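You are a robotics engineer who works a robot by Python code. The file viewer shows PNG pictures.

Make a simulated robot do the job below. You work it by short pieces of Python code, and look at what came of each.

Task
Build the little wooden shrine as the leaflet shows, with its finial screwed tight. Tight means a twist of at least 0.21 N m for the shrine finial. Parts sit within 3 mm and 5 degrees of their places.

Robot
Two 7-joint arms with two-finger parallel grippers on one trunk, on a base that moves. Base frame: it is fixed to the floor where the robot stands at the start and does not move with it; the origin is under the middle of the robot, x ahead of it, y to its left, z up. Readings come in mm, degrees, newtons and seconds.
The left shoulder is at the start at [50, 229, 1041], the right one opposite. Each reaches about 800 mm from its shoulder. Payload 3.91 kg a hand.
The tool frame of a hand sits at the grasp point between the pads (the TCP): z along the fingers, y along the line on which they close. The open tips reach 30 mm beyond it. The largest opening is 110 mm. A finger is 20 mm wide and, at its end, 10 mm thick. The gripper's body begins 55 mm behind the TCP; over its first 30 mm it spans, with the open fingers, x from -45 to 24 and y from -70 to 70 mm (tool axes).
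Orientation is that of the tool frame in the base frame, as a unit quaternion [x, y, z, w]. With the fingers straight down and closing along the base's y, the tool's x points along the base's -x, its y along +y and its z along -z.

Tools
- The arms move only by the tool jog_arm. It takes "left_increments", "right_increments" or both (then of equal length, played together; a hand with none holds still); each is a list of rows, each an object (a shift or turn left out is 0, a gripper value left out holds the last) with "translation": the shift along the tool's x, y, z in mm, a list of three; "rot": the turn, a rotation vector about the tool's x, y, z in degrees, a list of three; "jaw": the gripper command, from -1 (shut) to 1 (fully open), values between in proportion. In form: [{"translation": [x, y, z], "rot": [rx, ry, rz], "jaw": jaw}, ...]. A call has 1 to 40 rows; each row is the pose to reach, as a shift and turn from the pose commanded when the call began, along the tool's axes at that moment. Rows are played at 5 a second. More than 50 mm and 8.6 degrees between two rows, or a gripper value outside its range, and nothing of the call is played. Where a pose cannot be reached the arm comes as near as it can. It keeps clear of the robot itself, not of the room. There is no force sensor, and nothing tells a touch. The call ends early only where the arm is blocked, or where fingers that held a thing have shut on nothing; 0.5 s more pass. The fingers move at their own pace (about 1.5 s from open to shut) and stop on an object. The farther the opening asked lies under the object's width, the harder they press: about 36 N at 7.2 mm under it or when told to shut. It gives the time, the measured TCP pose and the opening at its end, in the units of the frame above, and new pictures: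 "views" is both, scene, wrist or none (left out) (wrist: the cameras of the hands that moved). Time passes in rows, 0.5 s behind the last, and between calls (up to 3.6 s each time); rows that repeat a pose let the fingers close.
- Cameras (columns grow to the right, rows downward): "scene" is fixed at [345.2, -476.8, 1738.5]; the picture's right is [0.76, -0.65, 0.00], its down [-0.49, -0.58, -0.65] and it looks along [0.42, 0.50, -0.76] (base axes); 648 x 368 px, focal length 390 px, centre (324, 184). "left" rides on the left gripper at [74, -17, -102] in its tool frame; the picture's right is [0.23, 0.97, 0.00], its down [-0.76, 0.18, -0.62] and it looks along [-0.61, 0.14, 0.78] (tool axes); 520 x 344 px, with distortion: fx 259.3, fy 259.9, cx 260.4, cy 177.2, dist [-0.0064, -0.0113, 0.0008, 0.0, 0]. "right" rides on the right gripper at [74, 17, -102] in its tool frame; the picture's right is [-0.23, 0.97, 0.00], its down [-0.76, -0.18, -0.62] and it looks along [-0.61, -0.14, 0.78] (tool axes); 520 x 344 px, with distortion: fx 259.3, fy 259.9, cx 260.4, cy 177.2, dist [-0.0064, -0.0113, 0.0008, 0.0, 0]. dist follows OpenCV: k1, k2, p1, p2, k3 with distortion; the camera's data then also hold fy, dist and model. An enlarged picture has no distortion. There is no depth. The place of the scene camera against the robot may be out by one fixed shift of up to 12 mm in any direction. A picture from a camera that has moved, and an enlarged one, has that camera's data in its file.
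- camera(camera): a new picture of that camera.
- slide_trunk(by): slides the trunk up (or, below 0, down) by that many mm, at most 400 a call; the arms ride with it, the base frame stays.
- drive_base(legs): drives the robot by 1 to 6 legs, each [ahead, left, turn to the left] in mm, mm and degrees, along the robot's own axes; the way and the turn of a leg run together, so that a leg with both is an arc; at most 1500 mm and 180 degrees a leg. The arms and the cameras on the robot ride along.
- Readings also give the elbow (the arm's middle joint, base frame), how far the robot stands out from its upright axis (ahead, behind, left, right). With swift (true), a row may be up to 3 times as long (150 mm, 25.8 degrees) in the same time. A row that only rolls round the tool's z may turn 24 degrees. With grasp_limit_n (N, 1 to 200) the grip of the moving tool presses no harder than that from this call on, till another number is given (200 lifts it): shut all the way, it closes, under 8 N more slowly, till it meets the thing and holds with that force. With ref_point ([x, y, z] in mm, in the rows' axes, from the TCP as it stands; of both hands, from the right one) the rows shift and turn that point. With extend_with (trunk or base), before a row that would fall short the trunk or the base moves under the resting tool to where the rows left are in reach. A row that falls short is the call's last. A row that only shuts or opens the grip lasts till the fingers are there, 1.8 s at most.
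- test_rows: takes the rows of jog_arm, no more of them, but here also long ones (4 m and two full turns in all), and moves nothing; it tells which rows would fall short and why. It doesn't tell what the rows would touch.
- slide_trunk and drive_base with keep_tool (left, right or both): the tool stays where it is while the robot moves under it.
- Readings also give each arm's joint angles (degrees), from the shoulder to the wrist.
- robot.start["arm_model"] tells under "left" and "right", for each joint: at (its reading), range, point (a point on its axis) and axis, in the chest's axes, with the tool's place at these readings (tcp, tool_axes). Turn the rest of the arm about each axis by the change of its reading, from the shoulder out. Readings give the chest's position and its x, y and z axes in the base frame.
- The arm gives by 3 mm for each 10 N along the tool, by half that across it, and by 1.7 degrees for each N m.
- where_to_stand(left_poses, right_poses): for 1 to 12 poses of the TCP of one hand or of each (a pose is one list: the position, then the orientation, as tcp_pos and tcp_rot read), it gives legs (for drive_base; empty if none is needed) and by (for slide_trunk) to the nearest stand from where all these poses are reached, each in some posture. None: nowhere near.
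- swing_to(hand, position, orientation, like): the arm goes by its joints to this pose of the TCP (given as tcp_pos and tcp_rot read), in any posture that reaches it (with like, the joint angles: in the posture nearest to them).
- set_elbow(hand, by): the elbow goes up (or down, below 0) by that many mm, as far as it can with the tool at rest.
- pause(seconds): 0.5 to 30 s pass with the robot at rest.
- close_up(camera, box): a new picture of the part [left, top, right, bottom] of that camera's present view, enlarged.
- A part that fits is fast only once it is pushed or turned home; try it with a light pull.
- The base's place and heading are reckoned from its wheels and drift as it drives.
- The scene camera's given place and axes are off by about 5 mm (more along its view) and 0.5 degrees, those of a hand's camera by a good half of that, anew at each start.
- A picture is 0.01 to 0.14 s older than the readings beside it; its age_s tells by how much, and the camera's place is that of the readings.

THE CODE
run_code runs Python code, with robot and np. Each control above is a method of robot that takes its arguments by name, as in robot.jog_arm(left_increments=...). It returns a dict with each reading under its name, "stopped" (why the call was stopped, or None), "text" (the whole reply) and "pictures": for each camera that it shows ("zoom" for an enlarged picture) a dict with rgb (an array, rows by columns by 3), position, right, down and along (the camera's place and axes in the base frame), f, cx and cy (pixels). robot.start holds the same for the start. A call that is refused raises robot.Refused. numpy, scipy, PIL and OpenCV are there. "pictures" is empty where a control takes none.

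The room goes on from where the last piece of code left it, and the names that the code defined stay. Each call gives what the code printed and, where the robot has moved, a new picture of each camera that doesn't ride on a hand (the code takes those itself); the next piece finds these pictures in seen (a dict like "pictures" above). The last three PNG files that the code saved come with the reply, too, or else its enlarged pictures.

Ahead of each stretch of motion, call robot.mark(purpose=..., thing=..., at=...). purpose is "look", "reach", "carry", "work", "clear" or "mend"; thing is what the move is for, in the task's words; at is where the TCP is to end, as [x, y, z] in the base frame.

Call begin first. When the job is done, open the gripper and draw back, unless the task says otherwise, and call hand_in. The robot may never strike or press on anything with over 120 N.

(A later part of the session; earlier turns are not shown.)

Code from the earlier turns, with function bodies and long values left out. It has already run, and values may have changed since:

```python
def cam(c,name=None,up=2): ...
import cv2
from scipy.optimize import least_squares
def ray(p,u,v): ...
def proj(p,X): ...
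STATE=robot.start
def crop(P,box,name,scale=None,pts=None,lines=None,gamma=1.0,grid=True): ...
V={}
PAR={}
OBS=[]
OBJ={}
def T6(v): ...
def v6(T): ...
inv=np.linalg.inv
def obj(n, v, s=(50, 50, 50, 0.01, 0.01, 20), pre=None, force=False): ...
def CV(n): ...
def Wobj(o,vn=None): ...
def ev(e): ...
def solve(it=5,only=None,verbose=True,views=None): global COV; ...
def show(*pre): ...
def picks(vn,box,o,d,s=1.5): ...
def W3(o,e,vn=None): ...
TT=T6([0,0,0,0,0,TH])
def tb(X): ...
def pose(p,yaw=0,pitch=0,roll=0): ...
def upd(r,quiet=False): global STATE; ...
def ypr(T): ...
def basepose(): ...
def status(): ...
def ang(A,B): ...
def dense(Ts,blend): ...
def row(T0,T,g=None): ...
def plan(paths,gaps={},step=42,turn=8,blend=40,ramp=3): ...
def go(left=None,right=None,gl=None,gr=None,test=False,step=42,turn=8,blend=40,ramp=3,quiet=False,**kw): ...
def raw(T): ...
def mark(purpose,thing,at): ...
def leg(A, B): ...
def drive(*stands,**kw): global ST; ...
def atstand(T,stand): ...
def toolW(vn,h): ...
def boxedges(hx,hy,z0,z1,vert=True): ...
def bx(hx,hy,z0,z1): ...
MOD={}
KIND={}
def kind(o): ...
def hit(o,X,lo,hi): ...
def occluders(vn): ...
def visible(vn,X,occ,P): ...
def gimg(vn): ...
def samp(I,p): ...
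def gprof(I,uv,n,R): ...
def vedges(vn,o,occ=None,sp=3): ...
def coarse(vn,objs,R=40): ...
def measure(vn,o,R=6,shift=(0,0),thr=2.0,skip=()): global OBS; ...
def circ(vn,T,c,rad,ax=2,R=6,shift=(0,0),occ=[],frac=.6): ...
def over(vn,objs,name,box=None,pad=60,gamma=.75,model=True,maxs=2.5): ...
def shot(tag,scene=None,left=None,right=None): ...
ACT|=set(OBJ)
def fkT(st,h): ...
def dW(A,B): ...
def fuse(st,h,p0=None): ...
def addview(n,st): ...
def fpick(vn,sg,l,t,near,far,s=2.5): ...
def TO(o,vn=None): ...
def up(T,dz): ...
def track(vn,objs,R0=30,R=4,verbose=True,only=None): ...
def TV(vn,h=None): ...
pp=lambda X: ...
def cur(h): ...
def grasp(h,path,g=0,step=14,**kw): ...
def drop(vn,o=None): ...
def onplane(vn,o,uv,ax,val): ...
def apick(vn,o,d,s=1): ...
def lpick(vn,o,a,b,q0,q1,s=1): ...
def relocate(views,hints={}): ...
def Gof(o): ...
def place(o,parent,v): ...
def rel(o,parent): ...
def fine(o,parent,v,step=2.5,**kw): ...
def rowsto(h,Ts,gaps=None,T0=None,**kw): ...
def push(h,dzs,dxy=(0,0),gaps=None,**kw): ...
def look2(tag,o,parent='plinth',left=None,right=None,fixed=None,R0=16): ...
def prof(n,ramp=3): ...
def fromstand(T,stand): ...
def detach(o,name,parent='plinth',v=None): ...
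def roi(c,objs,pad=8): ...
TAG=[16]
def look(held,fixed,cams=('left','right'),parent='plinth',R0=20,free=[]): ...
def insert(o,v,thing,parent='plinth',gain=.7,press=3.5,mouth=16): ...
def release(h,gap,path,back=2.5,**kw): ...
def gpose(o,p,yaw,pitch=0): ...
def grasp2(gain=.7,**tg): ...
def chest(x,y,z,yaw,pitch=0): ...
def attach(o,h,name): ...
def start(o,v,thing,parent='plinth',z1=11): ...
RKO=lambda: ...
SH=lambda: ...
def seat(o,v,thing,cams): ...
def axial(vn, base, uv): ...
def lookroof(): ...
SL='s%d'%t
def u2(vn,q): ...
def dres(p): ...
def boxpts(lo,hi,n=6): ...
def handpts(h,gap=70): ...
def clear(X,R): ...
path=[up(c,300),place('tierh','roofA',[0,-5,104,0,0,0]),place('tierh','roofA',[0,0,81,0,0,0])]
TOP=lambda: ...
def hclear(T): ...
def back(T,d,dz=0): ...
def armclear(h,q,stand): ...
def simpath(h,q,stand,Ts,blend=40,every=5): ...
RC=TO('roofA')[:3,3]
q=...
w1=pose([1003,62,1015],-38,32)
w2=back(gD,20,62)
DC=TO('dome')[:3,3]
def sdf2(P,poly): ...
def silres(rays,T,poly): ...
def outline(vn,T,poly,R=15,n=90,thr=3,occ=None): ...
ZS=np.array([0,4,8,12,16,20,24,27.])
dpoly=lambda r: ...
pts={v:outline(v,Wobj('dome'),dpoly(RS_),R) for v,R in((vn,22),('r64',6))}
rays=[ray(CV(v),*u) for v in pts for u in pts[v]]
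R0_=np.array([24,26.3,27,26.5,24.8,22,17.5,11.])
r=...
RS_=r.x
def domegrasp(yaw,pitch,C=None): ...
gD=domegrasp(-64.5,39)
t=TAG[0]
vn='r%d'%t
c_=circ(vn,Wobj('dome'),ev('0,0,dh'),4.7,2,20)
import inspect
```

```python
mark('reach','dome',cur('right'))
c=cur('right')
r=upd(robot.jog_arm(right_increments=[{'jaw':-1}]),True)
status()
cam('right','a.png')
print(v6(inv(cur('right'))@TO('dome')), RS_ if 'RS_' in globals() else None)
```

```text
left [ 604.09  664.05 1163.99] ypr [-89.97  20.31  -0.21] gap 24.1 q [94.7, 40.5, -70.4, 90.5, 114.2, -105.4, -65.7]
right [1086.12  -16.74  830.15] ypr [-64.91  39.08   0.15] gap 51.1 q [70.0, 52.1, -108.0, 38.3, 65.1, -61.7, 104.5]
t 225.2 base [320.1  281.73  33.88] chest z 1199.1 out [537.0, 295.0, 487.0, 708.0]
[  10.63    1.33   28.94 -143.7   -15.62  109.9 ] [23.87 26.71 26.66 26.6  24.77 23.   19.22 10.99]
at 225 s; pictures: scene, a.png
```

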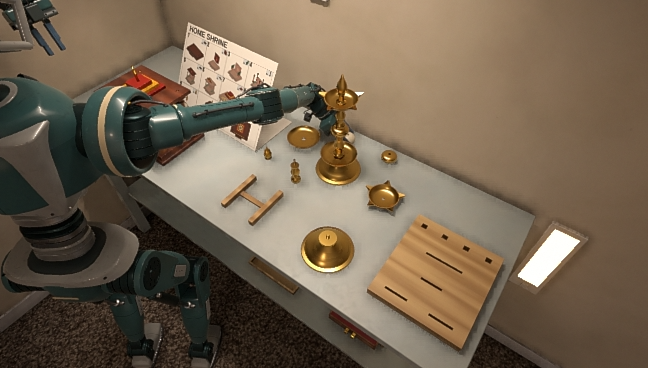

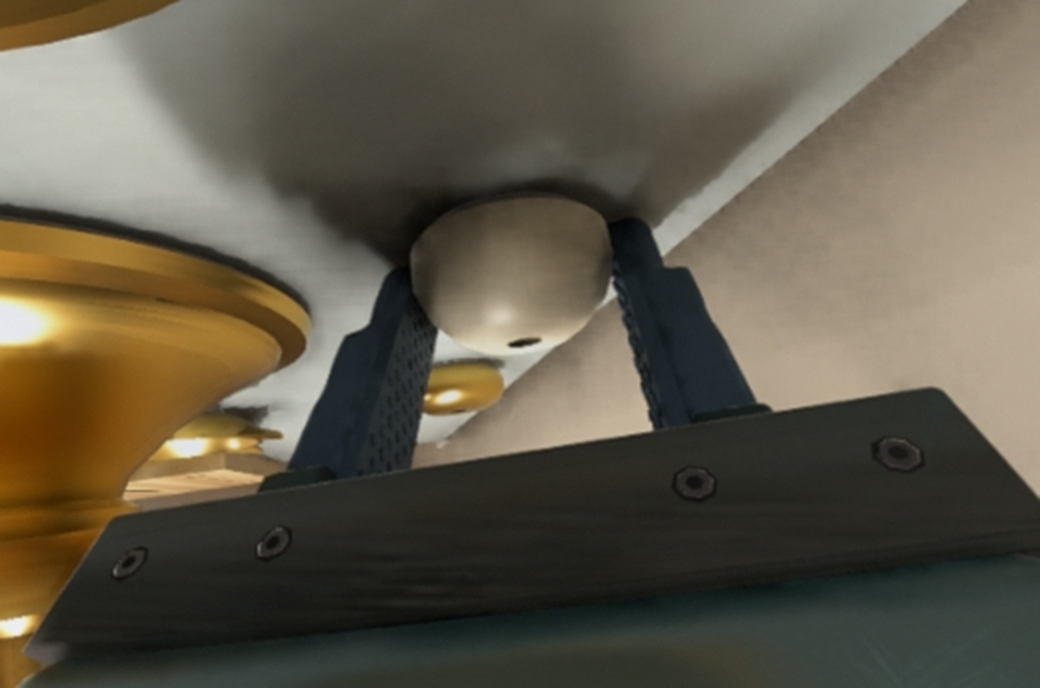

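```python
print(V['r66']['region'],ZS,PAR['dh'])
TAG[0]+=1; shot(TAG[0],right=[190,85,330,195])
vn='r%d'%TAG[0]
pts=outline(vn,tb(TO('dome')) if False else TO('dome'),dpoly(RS_),15)
crop(V[vn],[1150,520,2000,1150],'a.png',pts=pts,gamma=.7)
crop(V['r66'],[1150,520,2000,1150],'b.png',gamma=.7)
```

```text
[195, 85, 330, 215] [ 0.  4.  8. 12. 16. 20. 24. 27.] 28.791180125174723
r67 mount diff [-0.36  0.21  0.05 -0.05 -0.08  0.03]
at 225 s; pictures: a.png, b.png
```

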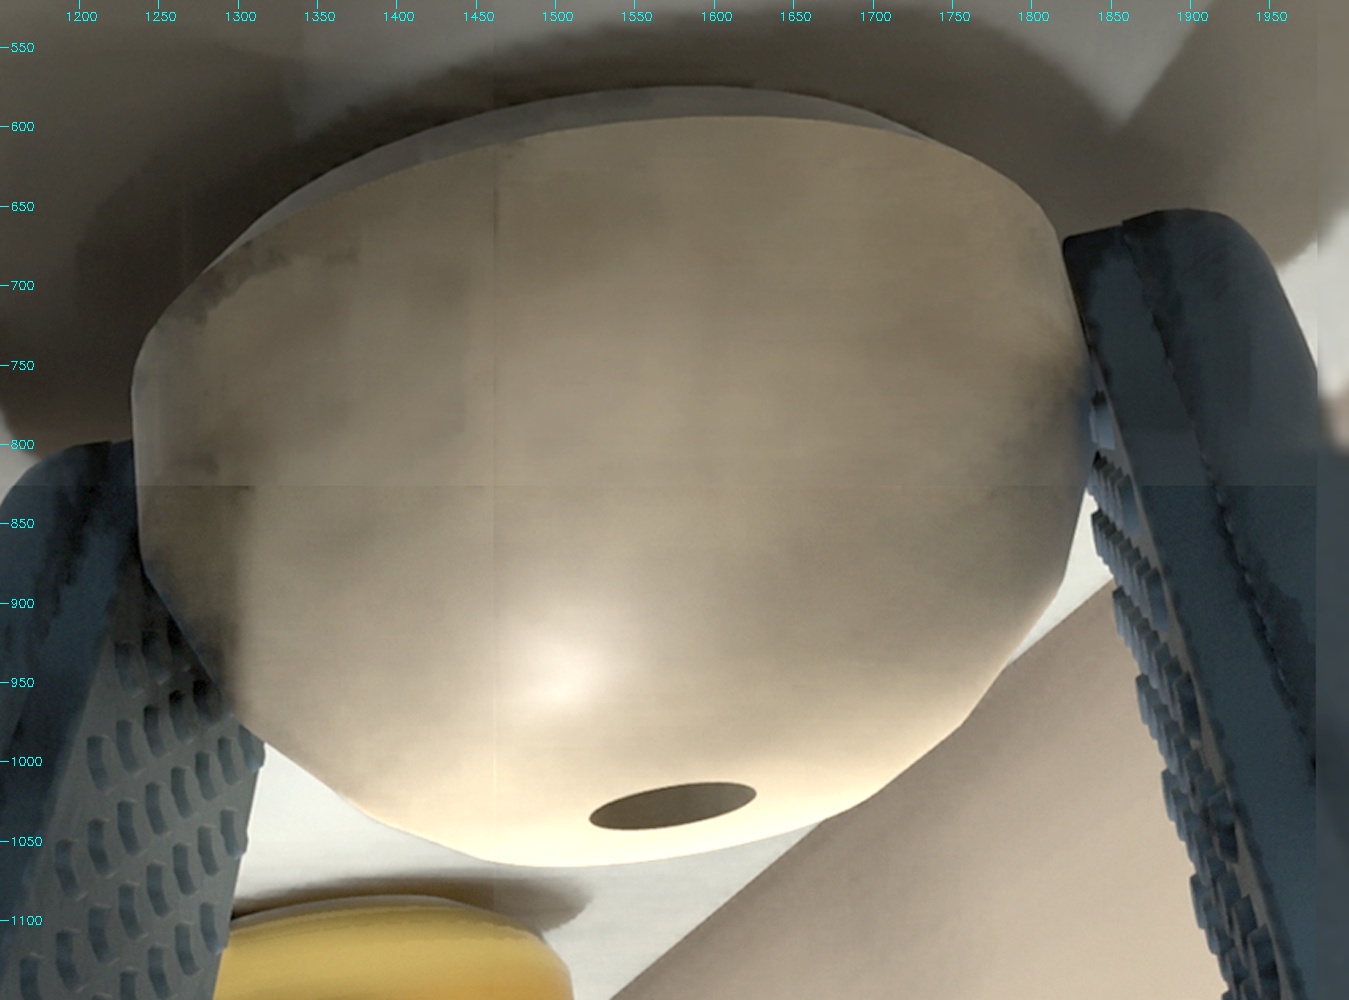

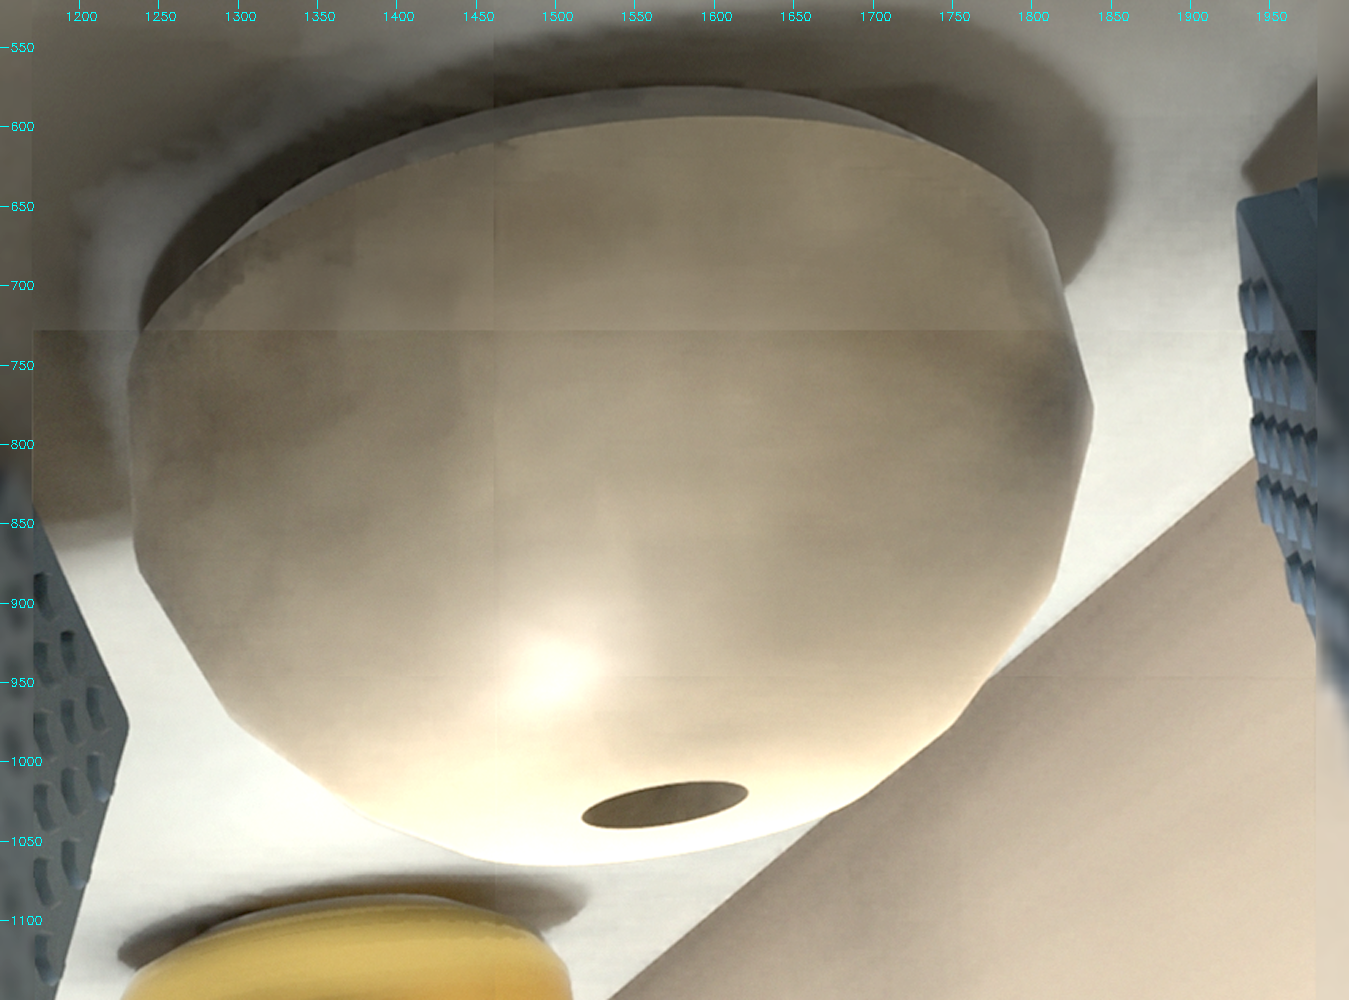

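```python
print(len(pts))
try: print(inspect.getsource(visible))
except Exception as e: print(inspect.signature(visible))
print(proj(CV(vn),np.array([TO('dome')[:3,3]+[0,0,PAR['dh']]])))
print(OBJ['dome'],MOD.get('dome'),KIND.get('dome'))
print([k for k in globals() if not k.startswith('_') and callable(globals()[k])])
```

```text
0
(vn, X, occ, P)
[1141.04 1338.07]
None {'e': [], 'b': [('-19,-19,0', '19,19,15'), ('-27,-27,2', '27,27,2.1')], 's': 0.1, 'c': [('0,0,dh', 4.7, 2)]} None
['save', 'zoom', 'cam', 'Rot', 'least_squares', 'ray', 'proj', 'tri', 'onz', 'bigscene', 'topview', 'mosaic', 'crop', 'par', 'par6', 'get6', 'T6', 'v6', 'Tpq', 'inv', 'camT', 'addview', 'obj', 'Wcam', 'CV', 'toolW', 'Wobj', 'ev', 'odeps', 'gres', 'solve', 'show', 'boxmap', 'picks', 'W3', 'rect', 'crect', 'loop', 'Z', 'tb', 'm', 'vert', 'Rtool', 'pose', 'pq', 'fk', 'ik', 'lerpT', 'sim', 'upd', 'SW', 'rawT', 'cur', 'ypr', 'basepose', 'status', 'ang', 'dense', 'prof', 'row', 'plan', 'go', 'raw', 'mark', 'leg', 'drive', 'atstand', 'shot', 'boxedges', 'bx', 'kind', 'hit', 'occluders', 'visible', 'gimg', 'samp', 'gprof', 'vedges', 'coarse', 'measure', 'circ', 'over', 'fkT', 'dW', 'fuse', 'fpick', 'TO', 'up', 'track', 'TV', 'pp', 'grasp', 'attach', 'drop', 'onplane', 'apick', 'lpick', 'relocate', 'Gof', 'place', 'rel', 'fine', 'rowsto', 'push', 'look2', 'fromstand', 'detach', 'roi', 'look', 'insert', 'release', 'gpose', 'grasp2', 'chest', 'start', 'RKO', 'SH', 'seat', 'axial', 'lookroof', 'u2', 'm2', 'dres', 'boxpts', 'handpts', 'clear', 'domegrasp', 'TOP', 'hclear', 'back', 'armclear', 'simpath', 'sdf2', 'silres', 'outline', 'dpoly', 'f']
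at 225 s; pictures: none, as the robot has not moved
```

```python
Tw=TT@TO('dome')
pts=outline(vn,Tw,dpoly(RS_),22)
print(len(pts), proj(CV(vn),np.array([(Tw@[0,0,PAR['dh'],1])[:3]])))
crop(V[vn],[1150,520,2000,1150],'a.png',pts=pts,gamma=.7)
```

```text
84 [1589.23 1019.95]
(vn, T, c, rad, ax=2, R=6, shift=(0, 0), occ=[], frac=0.6)
at 225 s; pictures: a.png
```

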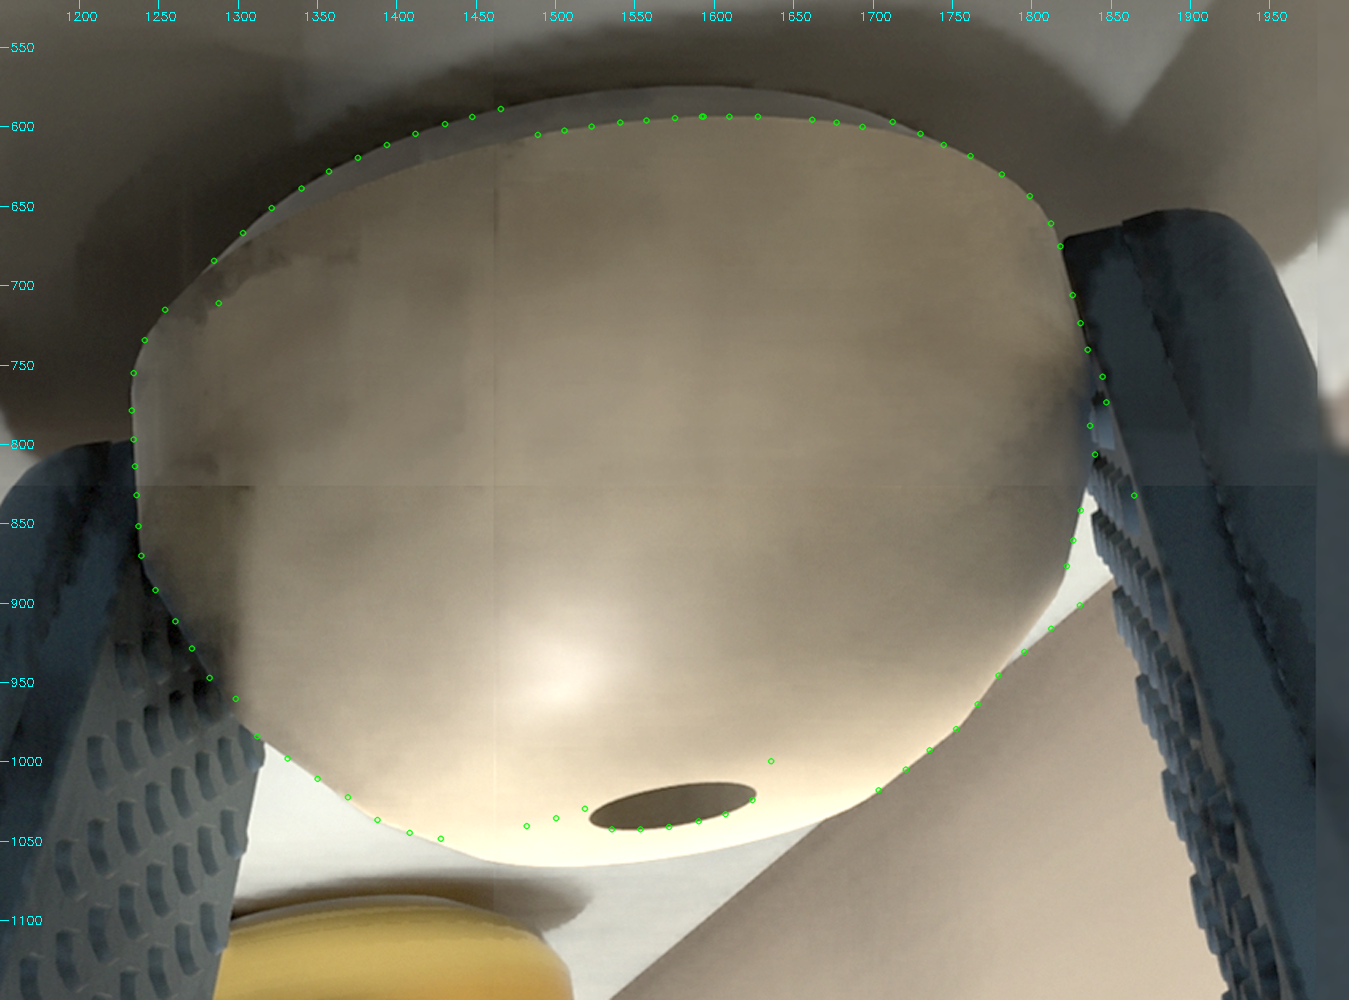

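```python
def edgepts(vn,poly,R=5,n=40,closed=False,thr=2):
    from scipy.interpolate import splprep,splev
    p=np.array(poly,float); 
    if closed: p=np.vstack([p,p[0]])
    tck,u=splprep(p.T,s=0,k=min(3,len(p)-1),per=closed); uu=np.linspace(0,1,n); c=np.array(splev(uu,tck)).T; d=np.array(splev(uu,tck,der=1)).T
    nn=np.c_[-d[:,1],d[:,0]]; nn/=np.linalg.norm(nn,axis=1)[:,None]
    ds,G=gprof(gimg(vn),c,nn,R); g=np.linalg.norm(G,axis=-1); j=g.argmax(1); ok=(g.max(1)>thr)&(j>0)&(j<len(ds)-1)
    return (c+ds[j][:,None]*nn)[ok]
sc=1000/630; M_=lambda L:[(1150+x/sc,520+y/sc) for x,y in L]
e0=edgepts(vn,M_([(235,240),(300,189),(386,145),(500,108),(600,91),(700,86),(800,96),(892,121)]))
e1=edgepts(vn,M_([(260,238),(350,193),(450,158),(538,134),(647,120),(757,117),(863,126)]))
eh=edgepts(vn,M_([(590,818),(615,801),(670,787),(730,783),(756,793),(726,814),(669,827),(612,829)]),closed=True)
crop(V[vn],[1150,520,2000,1150],'a.png',pts=np.vstack([e0,e1,eh]),gamma=.7)
Tc=cur('right'); Wi=inv(TT@Tc)
def toolrays(vn,pts,h='right'):
    Wi=inv(TT@TV(vn)); return [(Wi[:3,:3]@o+Wi[:3,3],Wi[:3,:3]@d) for o,d in (ray(CV(vn),*u) for u in pts)]
def cirres(rays,T,r,z):
    Ti=inv(T); a=np.linspace(0,2*np.pi,721); C=np.c_[r*np.cos(a),r*np.sin(a),np.full(721,z)]; Tn=np.c_[-np.sin(a),np.cos(a),0*a]; out=[]
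    for o,d in rays:
        o=Ti[:3,:3]@o+Ti[:3,3]; d=Ti[:3,:3]@d; w=C-o; e=w-(w@d)[:,None]*d; i=(e**2).sum(1).argmin(); n=np.cross(Tn[i],d); out.append(e[i]@n/np.linalg.norm(n))
    return np.array(out)
R0_,R1_,RH_=[toolrays(vn,e) for e in (e0,e1,eh)]
def fr(p):
    T=inv(Tc)@T6([p[0],p[1],p[2],p[8],p[9],0])
    return np.r_[cirres(R0_,T,p[3],0)/.1,cirres(R1_,T,p[4],p[5])/.1,cirres(RH_,T,p[6],p[7])/.1,(p[2]-801)/.7,((T@[0,0,8,1])[1])/.4,(p[0]-1091.6)/1.5,(p[1]+25.2)/1.5,p[8]/.3,p[9]/.3]
s=least_squares(fr,[1091,-25,801,23,26,4,4.7,29,0,0],loss='soft_l1'); print(s.x.round(2),np.sqrt(np.mean(s.fun**2)),s.fun[-6:].round(1))
DP=s.x.copy()
```

```text
[1089.82  -24.43  800.57   22.06   25.83    3.87    4.56   30.04   -0.      0.14] 0.19542016670663412 [-0.6 -0.2 -1.2  0.5 -0.   0.5]
at 225 s; pictures: a.png
```

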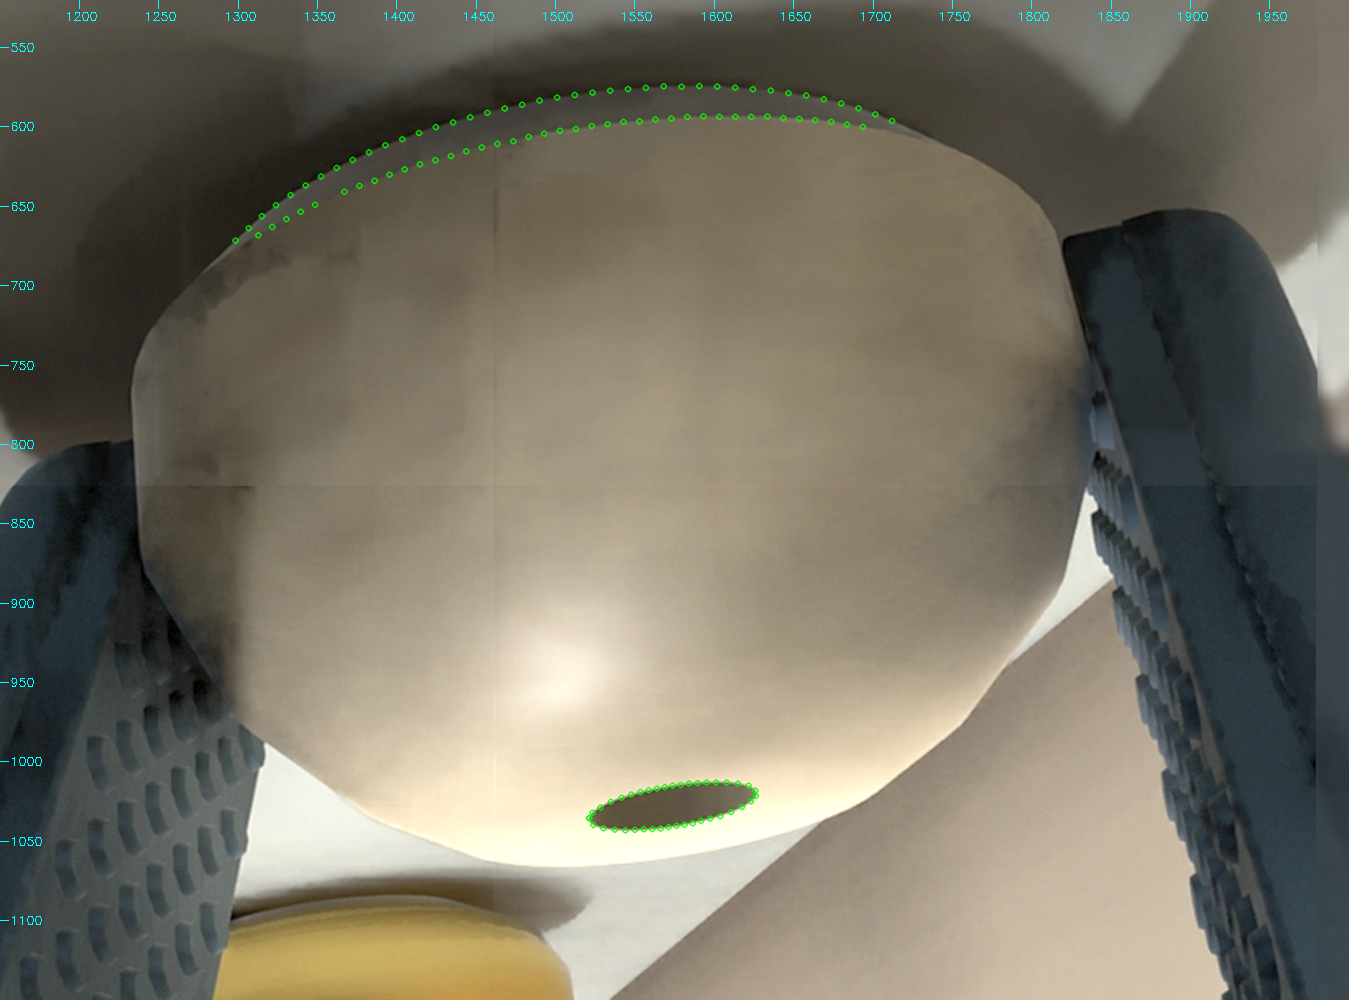

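```python
def fr2(p):
    T=inv(Tc)@T6([p[0],p[1],p[2],p[4],p[5],0])
    return np.r_[cirres(R0_,T,22,0)/.1,cirres(R1_,T,26,4)/.1,cirres(RH_,T,p[3],30)/.1]
s=least_squares(fr2,[1091,-25,801,4.7,0,0]); print(s.x.round(2),np.sqrt(np.mean(s.fun**2)))
TD=T6([*DP[:3],0,0,-64.9])
G=inv(Tc)@TD; obj('domeh',[0]*6,[1.2,1.2,.25,.6,.6,.6],('right',G),True); ACT.discard('dome'); ACT.add('domeh'); KIND['domeh']='dome'; print(v6(G))
PAR['dh']=30.
RC=TO('roofA')[:3,3]; print(RC, rel('tierA','roofA'))
hov=place('domeh','roofA',[0,0,81,0,0,30]); print(hov[:3,3],ypr(hov))
gD=cur('right'); w2=back(gD,20,62); w1=pose([1003,62,1015],-38,32); w3=pose([900,220,1140],-10,30)
path=[w2,w1,w3,up(hov,30),hov]
q=simpath('right',STATE['right_joints'] if 'right_joints' in STATE else [70,52,-108,38,65,-62,104.5],(320,282,33.9,1200),[gD]+path,[20,40,80,20],8)
q=simpath('right',q,(320,282,33.9,1200),[hov,up(hov,-50)],20,8)
go(right=path,blend=[20,40,80,20],test=True)
```

```text
[1089.68  -24.22  800.67    4.55   -0.02    0.27] 0.1439821472482548
[  12.23   -0.13   28.33  179.81  -39.12 -180.  ]
Traceback (most recent call last):
  File "code97", line 8, in <module>
    RC=TO('roofA')[:3,3]; print(RC, rel('tierA','roofA'))
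                                    ~~~^^^^^^^^^^^^^^^^^
  File "code35", line 3, in rel
    def rel(o,parent): return v6(inv(TO(parent))@cur(OBJ[o][0])@Gof(o))
                                                 ~~~^^^^^^^^^^^
  File "code27", line 5, in cur
    return inv(TT)@SW()@fuse(STATE,h)
                        ~~~~^^^^^^^^^
  File "code24", line 5, in fuse
    T=Tpq(st[h+'_tcp_pos'],st[h+'_tcp_rot']); d=dW(fkT(st,h),T)*[.15,.15,.15,.3,.3,.3]
          ~~^^^^^^^^^^^^^^
KeyError: 'r_tcp_pos'
at 225 s; pictures: none, as the robot has not moved
```

```python
RC=TO('roofA')[:3,3]; print(RC, v6(inv(TO('roofA'))@TO('tierA')))
hov=place('domeh','roofA',[0,0,81,0,0,30]); print(hov[:3,3],ypr(hov))
gD=cur('right'); w2=back(gD,20,62); w1=pose([1003,62,1015],-38,32); w3=pose([900,220,1140],-10,30)
path=[w2,w1,w3,up(hov,30),hov]
q=simpath('right',[70,52,-108,38,65,-62,104.5],(320,282,33.9,1200),[gD]+path,[20,40,80,20],8)
q=simpath('right',q,(320,282,33.9,1200),[hov,up(hov,-50)],20,8)
go(right=path,blend=[20,40,80,20],test=True)
```

```text
[723.74 513.03 998.34] [ 0.96  0.15  1.21 -0.06 -0.03  0.18]
[ 716.54  509.   1109.05] [30.29 39.05  0.12]
[1086.  -17.  830.] e0.0 [  70.   52. -108.   38.   65.  -62.  104.] hand [ 17.  17.  65.  20. 129. 318.] arm [ 51.  73. 303.] el [ 778.   35. 1123.]
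[1083.  -10.  876.] e0.0 [  77.   58. -108.   49.   62.  -69.  106.] hand [ 32.  21.  49.  66. 133. 312.] arm [ 35.  62. 314.] el [ 776.    9. 1153.]
[1077.   -3.  910.] e0.0 [  82.   62. -108.   58.   60.  -73.  106.] hand [ 36.  27.  39. 100. 136. 307.] arm [ 34.  52. 317.] el [ 770.  -10. 1172.]
[1052.   20.  948.] e0.0 [  89.   70. -107.   75.   57.  -78.  103.] hand [ 49.  57.  37. 111. 129. 290.] arm [ 48.  57. 303.] el [ 750.  -48. 1192.]
[1016.   52.  997.] e0.0 [  96.   78. -104.   92.   57.  -83.   95.] hand [ 31.  97.  46. 150. 143. 249.] arm [ 83. 103. 296.] el [ 725.  -83. 1203.]
[ 985.   90. 1037.] e0.0 [ 100.   80. -101.  103.   60.  -88.   90.] hand [ 50. 131.  44. 190. 153. 224.] arm [120. 147. 289.] el [ 716.  -92. 1208.]
[ 946.  149. 1084.] e0.0 [105.  78. -98. 112.  64. -95.  88.] hand [110. 175.  36. 237. 191. 198.] arm [144. 205. 273.] el [ 725.  -82. 1219.]
[ 890.  235. 1133.] e0.0 [ 109.   69.  -93.  119.   72. -100.   88.] hand [206. 240. 114. 299. 263. 166.] arm [146. 282. 248.] el [ 750.  -44. 1243.]
[ 805.  369. 1140.] e0.0 [109.  48. -91. 124.  73. -97.  96.] hand [356. 323. 188. 375. 367.  60.] arm [174. 279. 195.] el [ 785.   60. 1272.]
[ 723.  498. 1138.] e0.0 [108.  24. -91. 116.  69. -93.  97.] hand [488. 393. 249. 483. 485.  35.] arm [256. 265. 171.] el [ 780.  186. 1288.]
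[ 717.  509. 1124.] e0.0 [106.  22. -92. 116.  67. -92.  97.] hand [498. 399. 247. 485. 488.  21.] arm [261. 262. 157.] el [ 779.  197. 1282.]
[ 717.  509. 1112.] e0.0 [105.  22. -93. 116.  65. -91.  98.] hand [496. 399. 241. 478. 482.   9.] arm [257. 257. 145.] el [ 780.  199. 1276.]
[ 717.  509. 1109.] e0.0 [105.  22. -94. 116.  65. -91.  98.] hand [496. 399. 239. 476. 480.   6.] arm [257. 256. 142.] el [ 780.  199. 1274.]
[ 717.  509. 1109.] e0.0 [105.  22. -94. 116.  65. -91.  98.] hand [496. 399. 239. 476. 480.   6.] arm [257. 256. 142.] el [ 780.  199. 1274.]
[ 717.  509. 1069.] e0.0 [101.  21. -97. 117.  59. -89. 101.] hand [494. 399. 219. 455. 462.   0.] arm [247. 240. 102.] el [ 784.  203. 1254.]
[ 717.  509. 1059.] e0.0 [100.  21. -98. 117.  58. -89. 102.] hand [493. 399. 214. 451. 458.   0.] arm [245. 236.  92.] el [ 784.  205. 1249.]
24 rows: every row is in reach
at 225 s; pictures: scene
```

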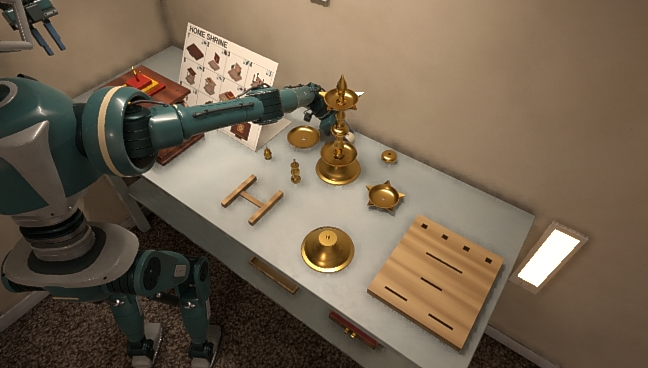

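```python
mark('carry','dome',place('domeh','roofA',[0,0,33.6,0,0,30]))
go(right=path,blend=[20,40,80,20])
status()
cam('right','a.png'); cam('left','b.png')
```

```text
left [ 604.09  664.07 1163.95] ypr [-89.98  20.3   -0.2 ] gap 24.1 q [94.6, 40.5, -70.4, 90.6, 114.1, -105.3, -65.7]
right [ 715.55  509.91 1107.76] ypr [30.26 39.14  0.05] gap 51.1 q [105.4, 21.7, -94.3, 116.9, 64.7, -90.8, 99.2]
t 230.3 base [320.1  281.73  33.88] chest z 1199.6 out [537.0, 295.0, 487.0, 379.0]
 miss right [-0.99  0.91 -1.29] [-0.02 -0.12 -0.03]
left [ 604.09  664.07 1163.95] ypr [-89.98  20.3   -0.2 ] gap 24.1 q [94.6, 40.5, -70.4, 90.6, 114.1, -105.3, -65.7]
right [ 715.55  509.91 1107.76] ypr [30.26 39.14  0.05] gap 51.1 q [105.4, 21.7, -94.3, 116.9, 64.7, -90.8, 99.2]
t 230.3 base [320.1  281.73  33.88] chest z 1199.6 out [537.0, 295.0, 487.0, 379.0]
at 230 s; pictures: scene, a.png, b.png
```

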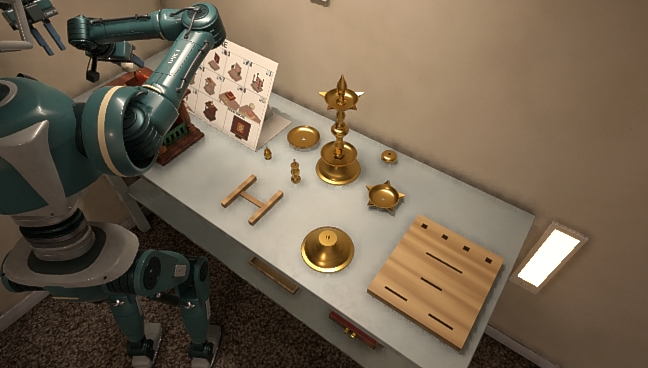

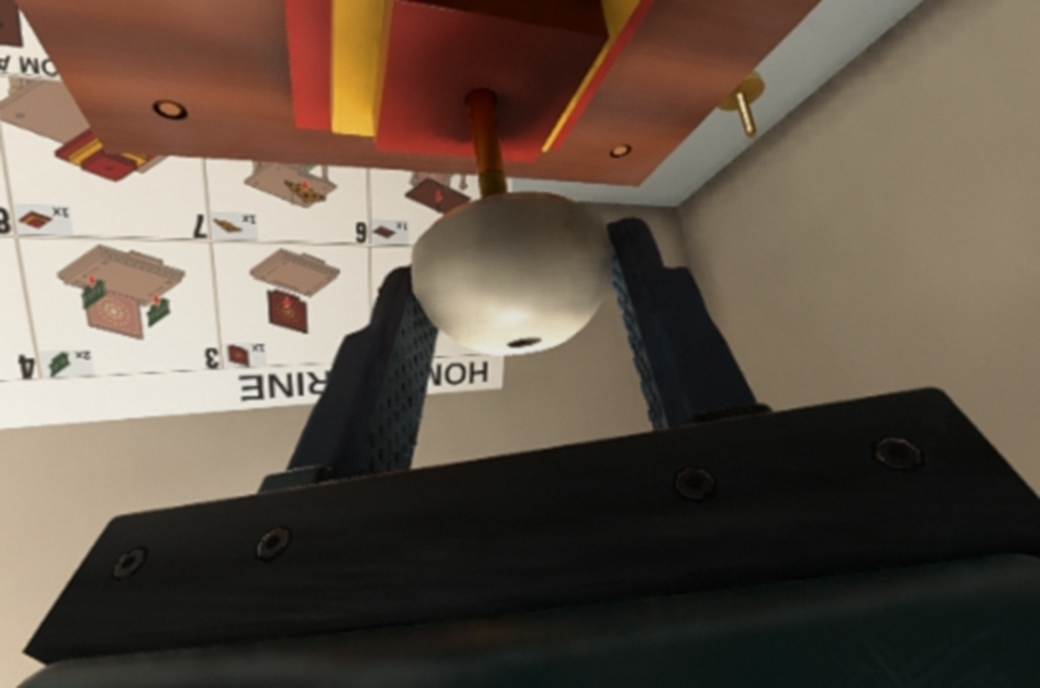

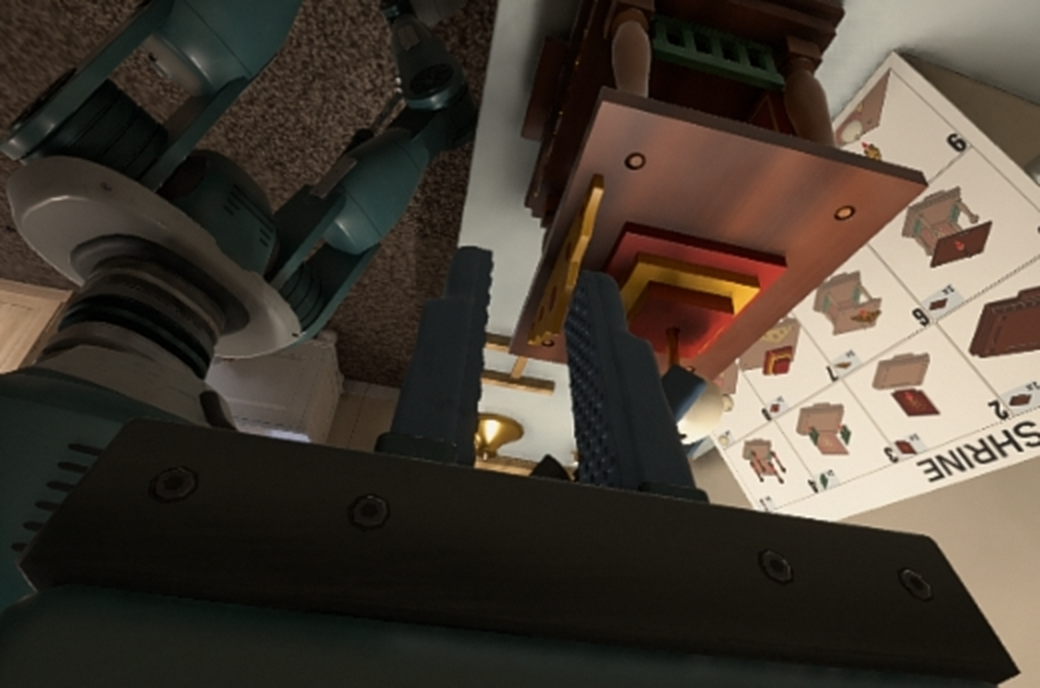

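```python
MOD['dome']['c']=[('0,0,dh',4.55,2)]
print(TOP())
TAG[0]+=1; t=TAG[0]; shot(t,right=[0,0,420,200],left=[250,0,470,230])
for vn in ('r%d'%t,'l%d'%t): track(vn,['roofA','tierA']+(['crestA','plinth'] if vn[0]=='l' else []),20)
vr,vl='r%d'%t,'l%d'%t
over(vr,['roofA','tierA','domeh'],'a.png')
crop(V[vr],[1100,0,2400,1150],'b.png',gamma=.7)
crop(V[vl],[1800,850,2350,1400],'c.png',gamma=.7)
print(rel('domeh','roofA'))
```

```text
['roofA', 'crestA', 'tierA', 'plinth', 'railA']
l68 mount diff [ 0.09  0.2  -0.23 -0.1   0.    0.01]
r68 mount diff [ 0.05 -0.17  0.24 -0.02  0.02 -0.01]
r68 shift [ 0. 12.] {'roofA': 5, 'tierA': 10}
l68 shift [2. 2.] {'roofA': 9, 'tierA': 8, 'crestA': 24, 'plinth': 6}
a.png box [-35, -44, 2509, 619]
[-1.26  1.09 78.56 -0.07 -0.06 30.16]
at 230 s; pictures: a.png, b.png, c.png
```

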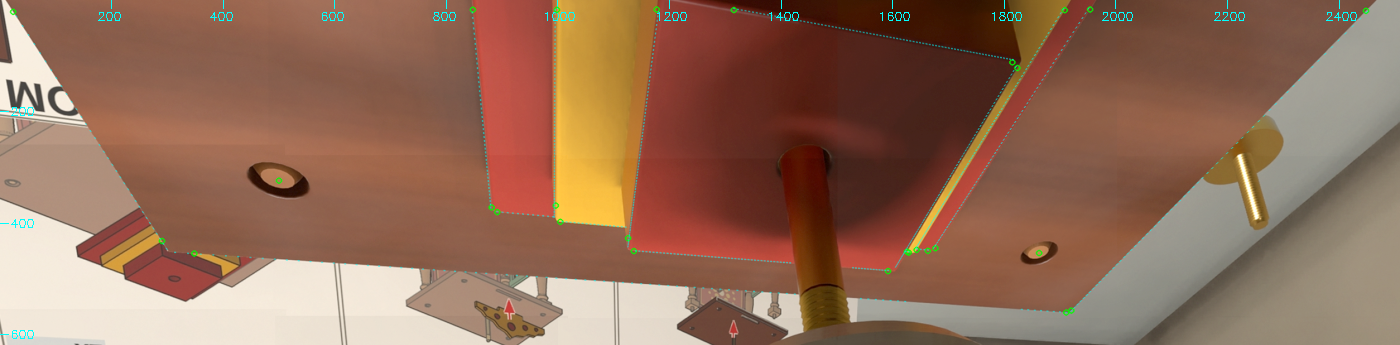

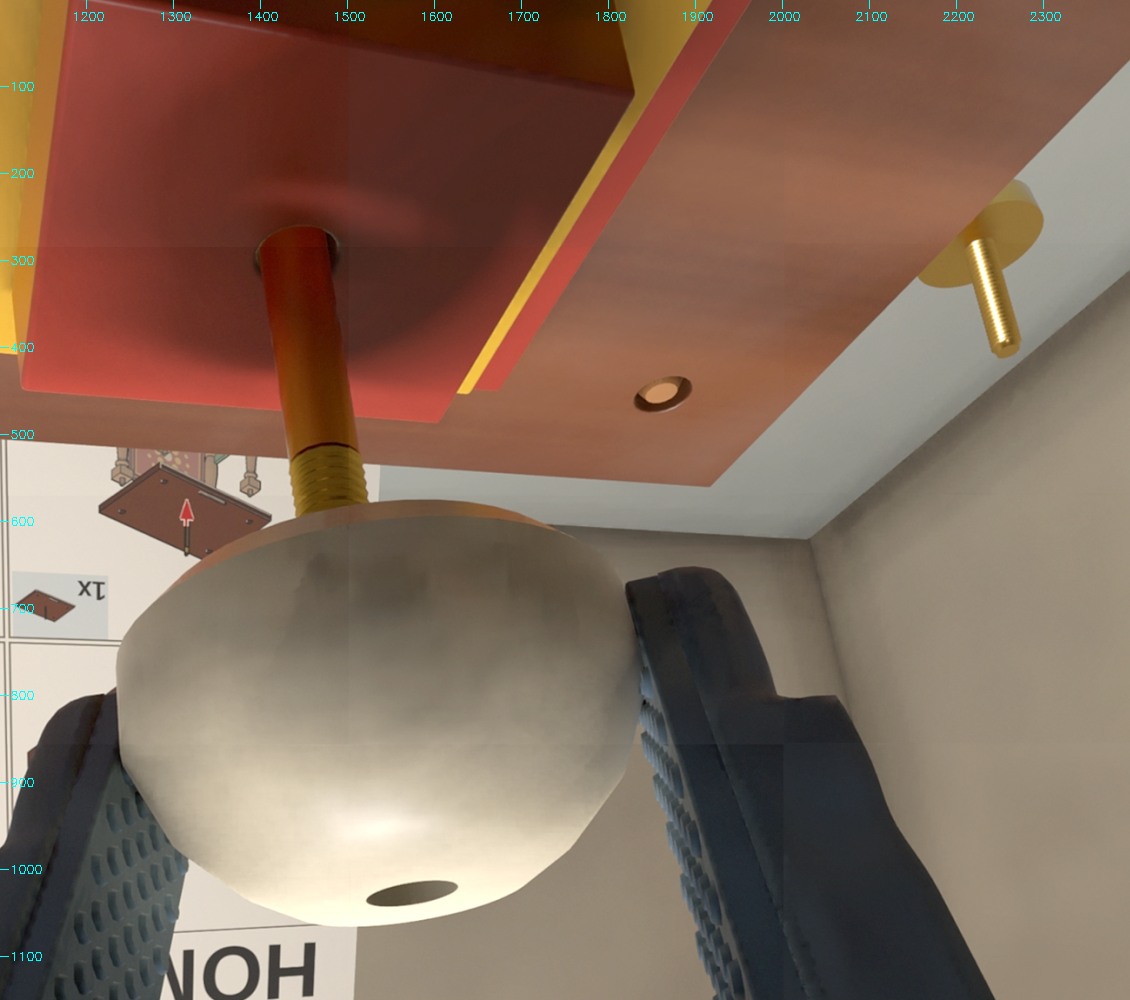

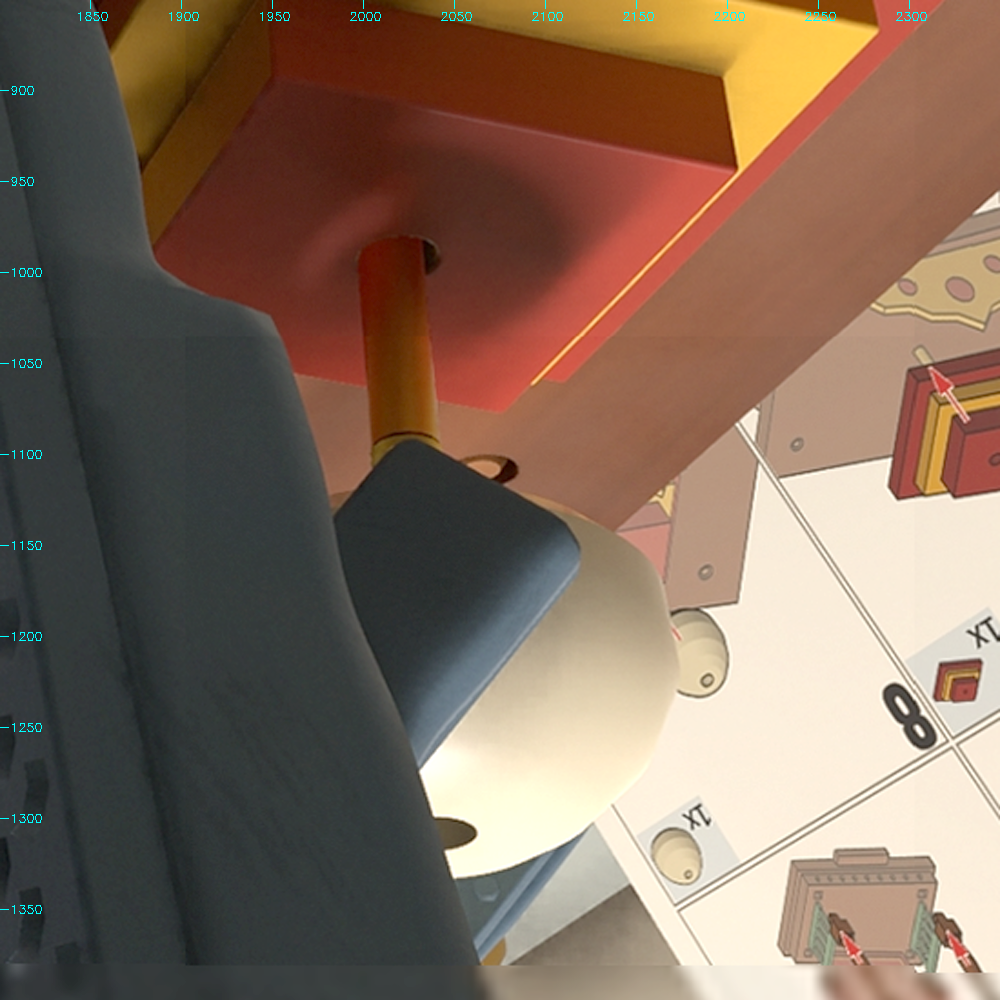

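```python
def ringpts(vn,T,r,z,n=24):
    a=np.linspace(0,2*np.pi,n,endpoint=False); W=TT@T; return proj(CV(vn),np.c_[r*np.cos(a),r*np.sin(a),np.full(n,z)]@W[:3,:3].T+W[:3,3])
def rodlines(vn,T,r,z0,z1):
    W=TT@T; o=inv(W)@[*ray(CV(vn),0,0)[0],1]; n=np.array([-o[1],o[0],0]); n/=np.linalg.norm(n)
    return [tuple(proj(CV(vn),np.array([(W@[*(s*r*n+[0,0,z]),1])[:3] for z in (z0,z1)]))) for s in (-1,1)]
Td=cur('right')@Gof('domeh')
crop(V[vr],[1250,200,1750,1100],'b.png',gamma=.7,pts=np.vstack([ringpts(vr,Td,4.55,30),ringpts(vr,Td,22,0,60)]),lines=rodlines(vr,TO('roofA'),3.75,34,74))
crop(V[vl],[1900,930,2250,1400],'c.png',gamma=.7,pts=np.vstack([ringpts(vl,Td,4.55,30),ringpts(vl,Td,26,4,60)]),lines=rodlines(vl,TO('roofA'),3.75,34,74))
```

```text
at 230 s; pictures: b.png, c.png
```

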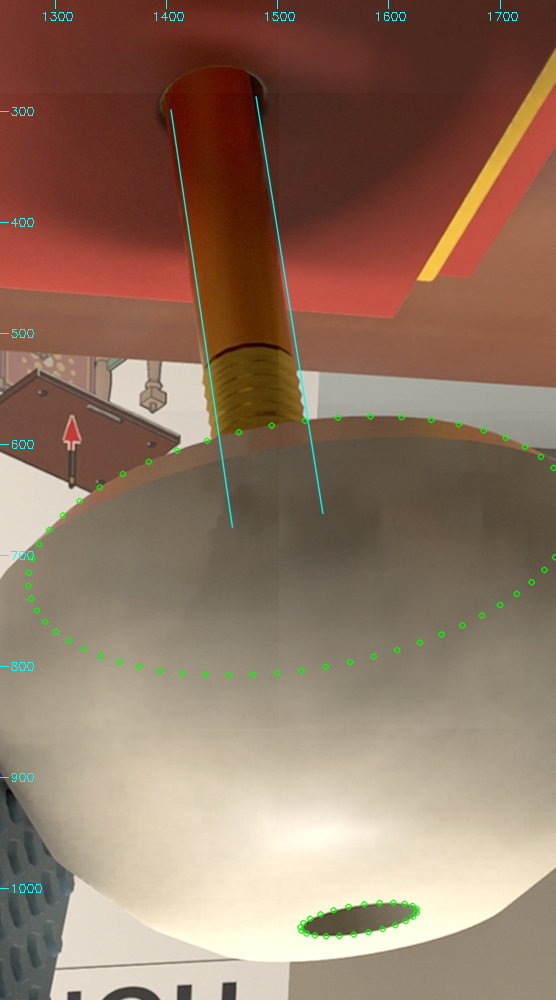

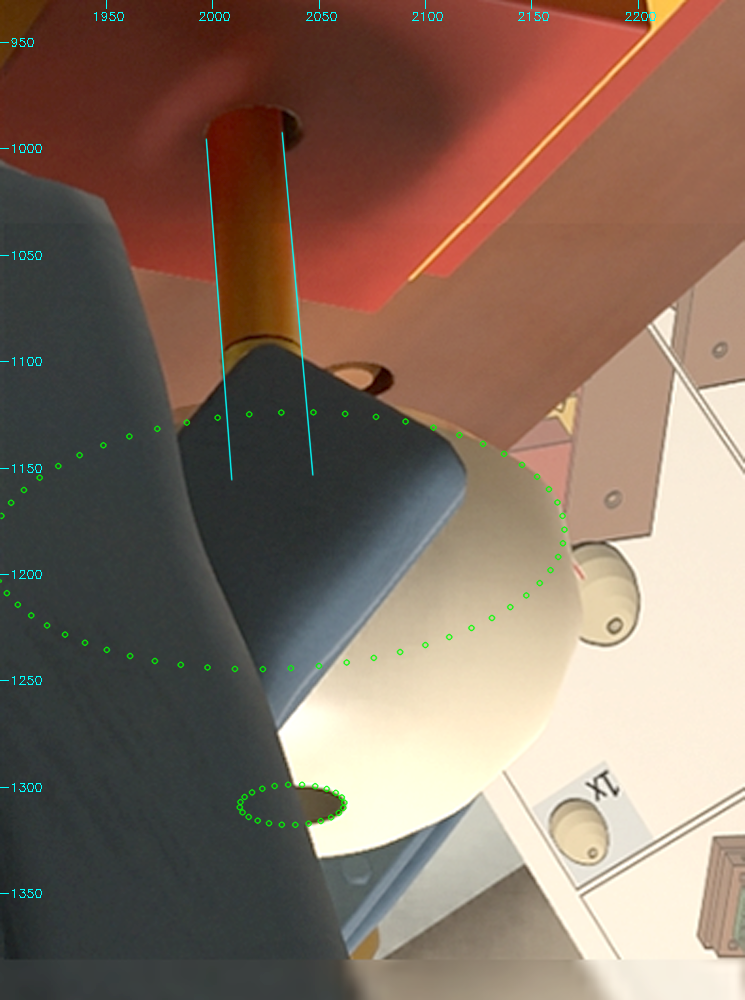

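```python
vD=[0.15,-0.3,33.6,0,0,30.2]
start('domeh',vD,'dome','roofA',z1=32)
def lookdome():
    global vr,vl
    TAG[0]+=1; t=TAG[0]; shot(t,right=[0,0,480,200],left=[250,0,470,230]); vr,vl='r%d'%t,'l%d'%t
    for vn in (vr,vl): track(vn,['roofA','tierA']+(['crestA','plinth'] if vn[0]=='l' else []),20)
    Td=cur('right')@Gof('domeh'); print(rel('domeh','roofA'))
    crop(V[vr],[1000,200,2100,1150],'b.png',gamma=.7,pts=np.vstack([ringpts(vr,Td,4.55,30),ringpts(vr,Td,22,0,60)]),lines=rodlines(vr,TO('roofA'),3.75,34,74))
    crop(V[vl],[1800,850,2300,1400],'c.png',gamma=.7,pts=np.vstack([ringpts(vl,Td,4.55,30),ringpts(vl,Td,26,4,60)]),lines=rodlines(vl,TO('roofA'),3.75,34,74))
lookdome()
```

```text
miss right [ 0.2  -0.29  0.74 -0.1  -0.03 -0.04] gap 51.1 t 231.8
l69 mount diff [ 0.09  0.2  -0.22 -0.09  0.    0.01]
r69 mount diff [-0.06 -0.34 -0.16  0.06 -0.06  0.06]
r69 shift [8. 8.] {'roofA': 5, 'tierA': 8}
l69 shift [2. 2.] {'roofA': 9, 'tierA': 7, 'crestA': 24, 'plinth': 6}
[-0.19 -0.96 65.75 -0.11 -0.02 30.15]
at 232 s; pictures: scene, b.png, c.png
```

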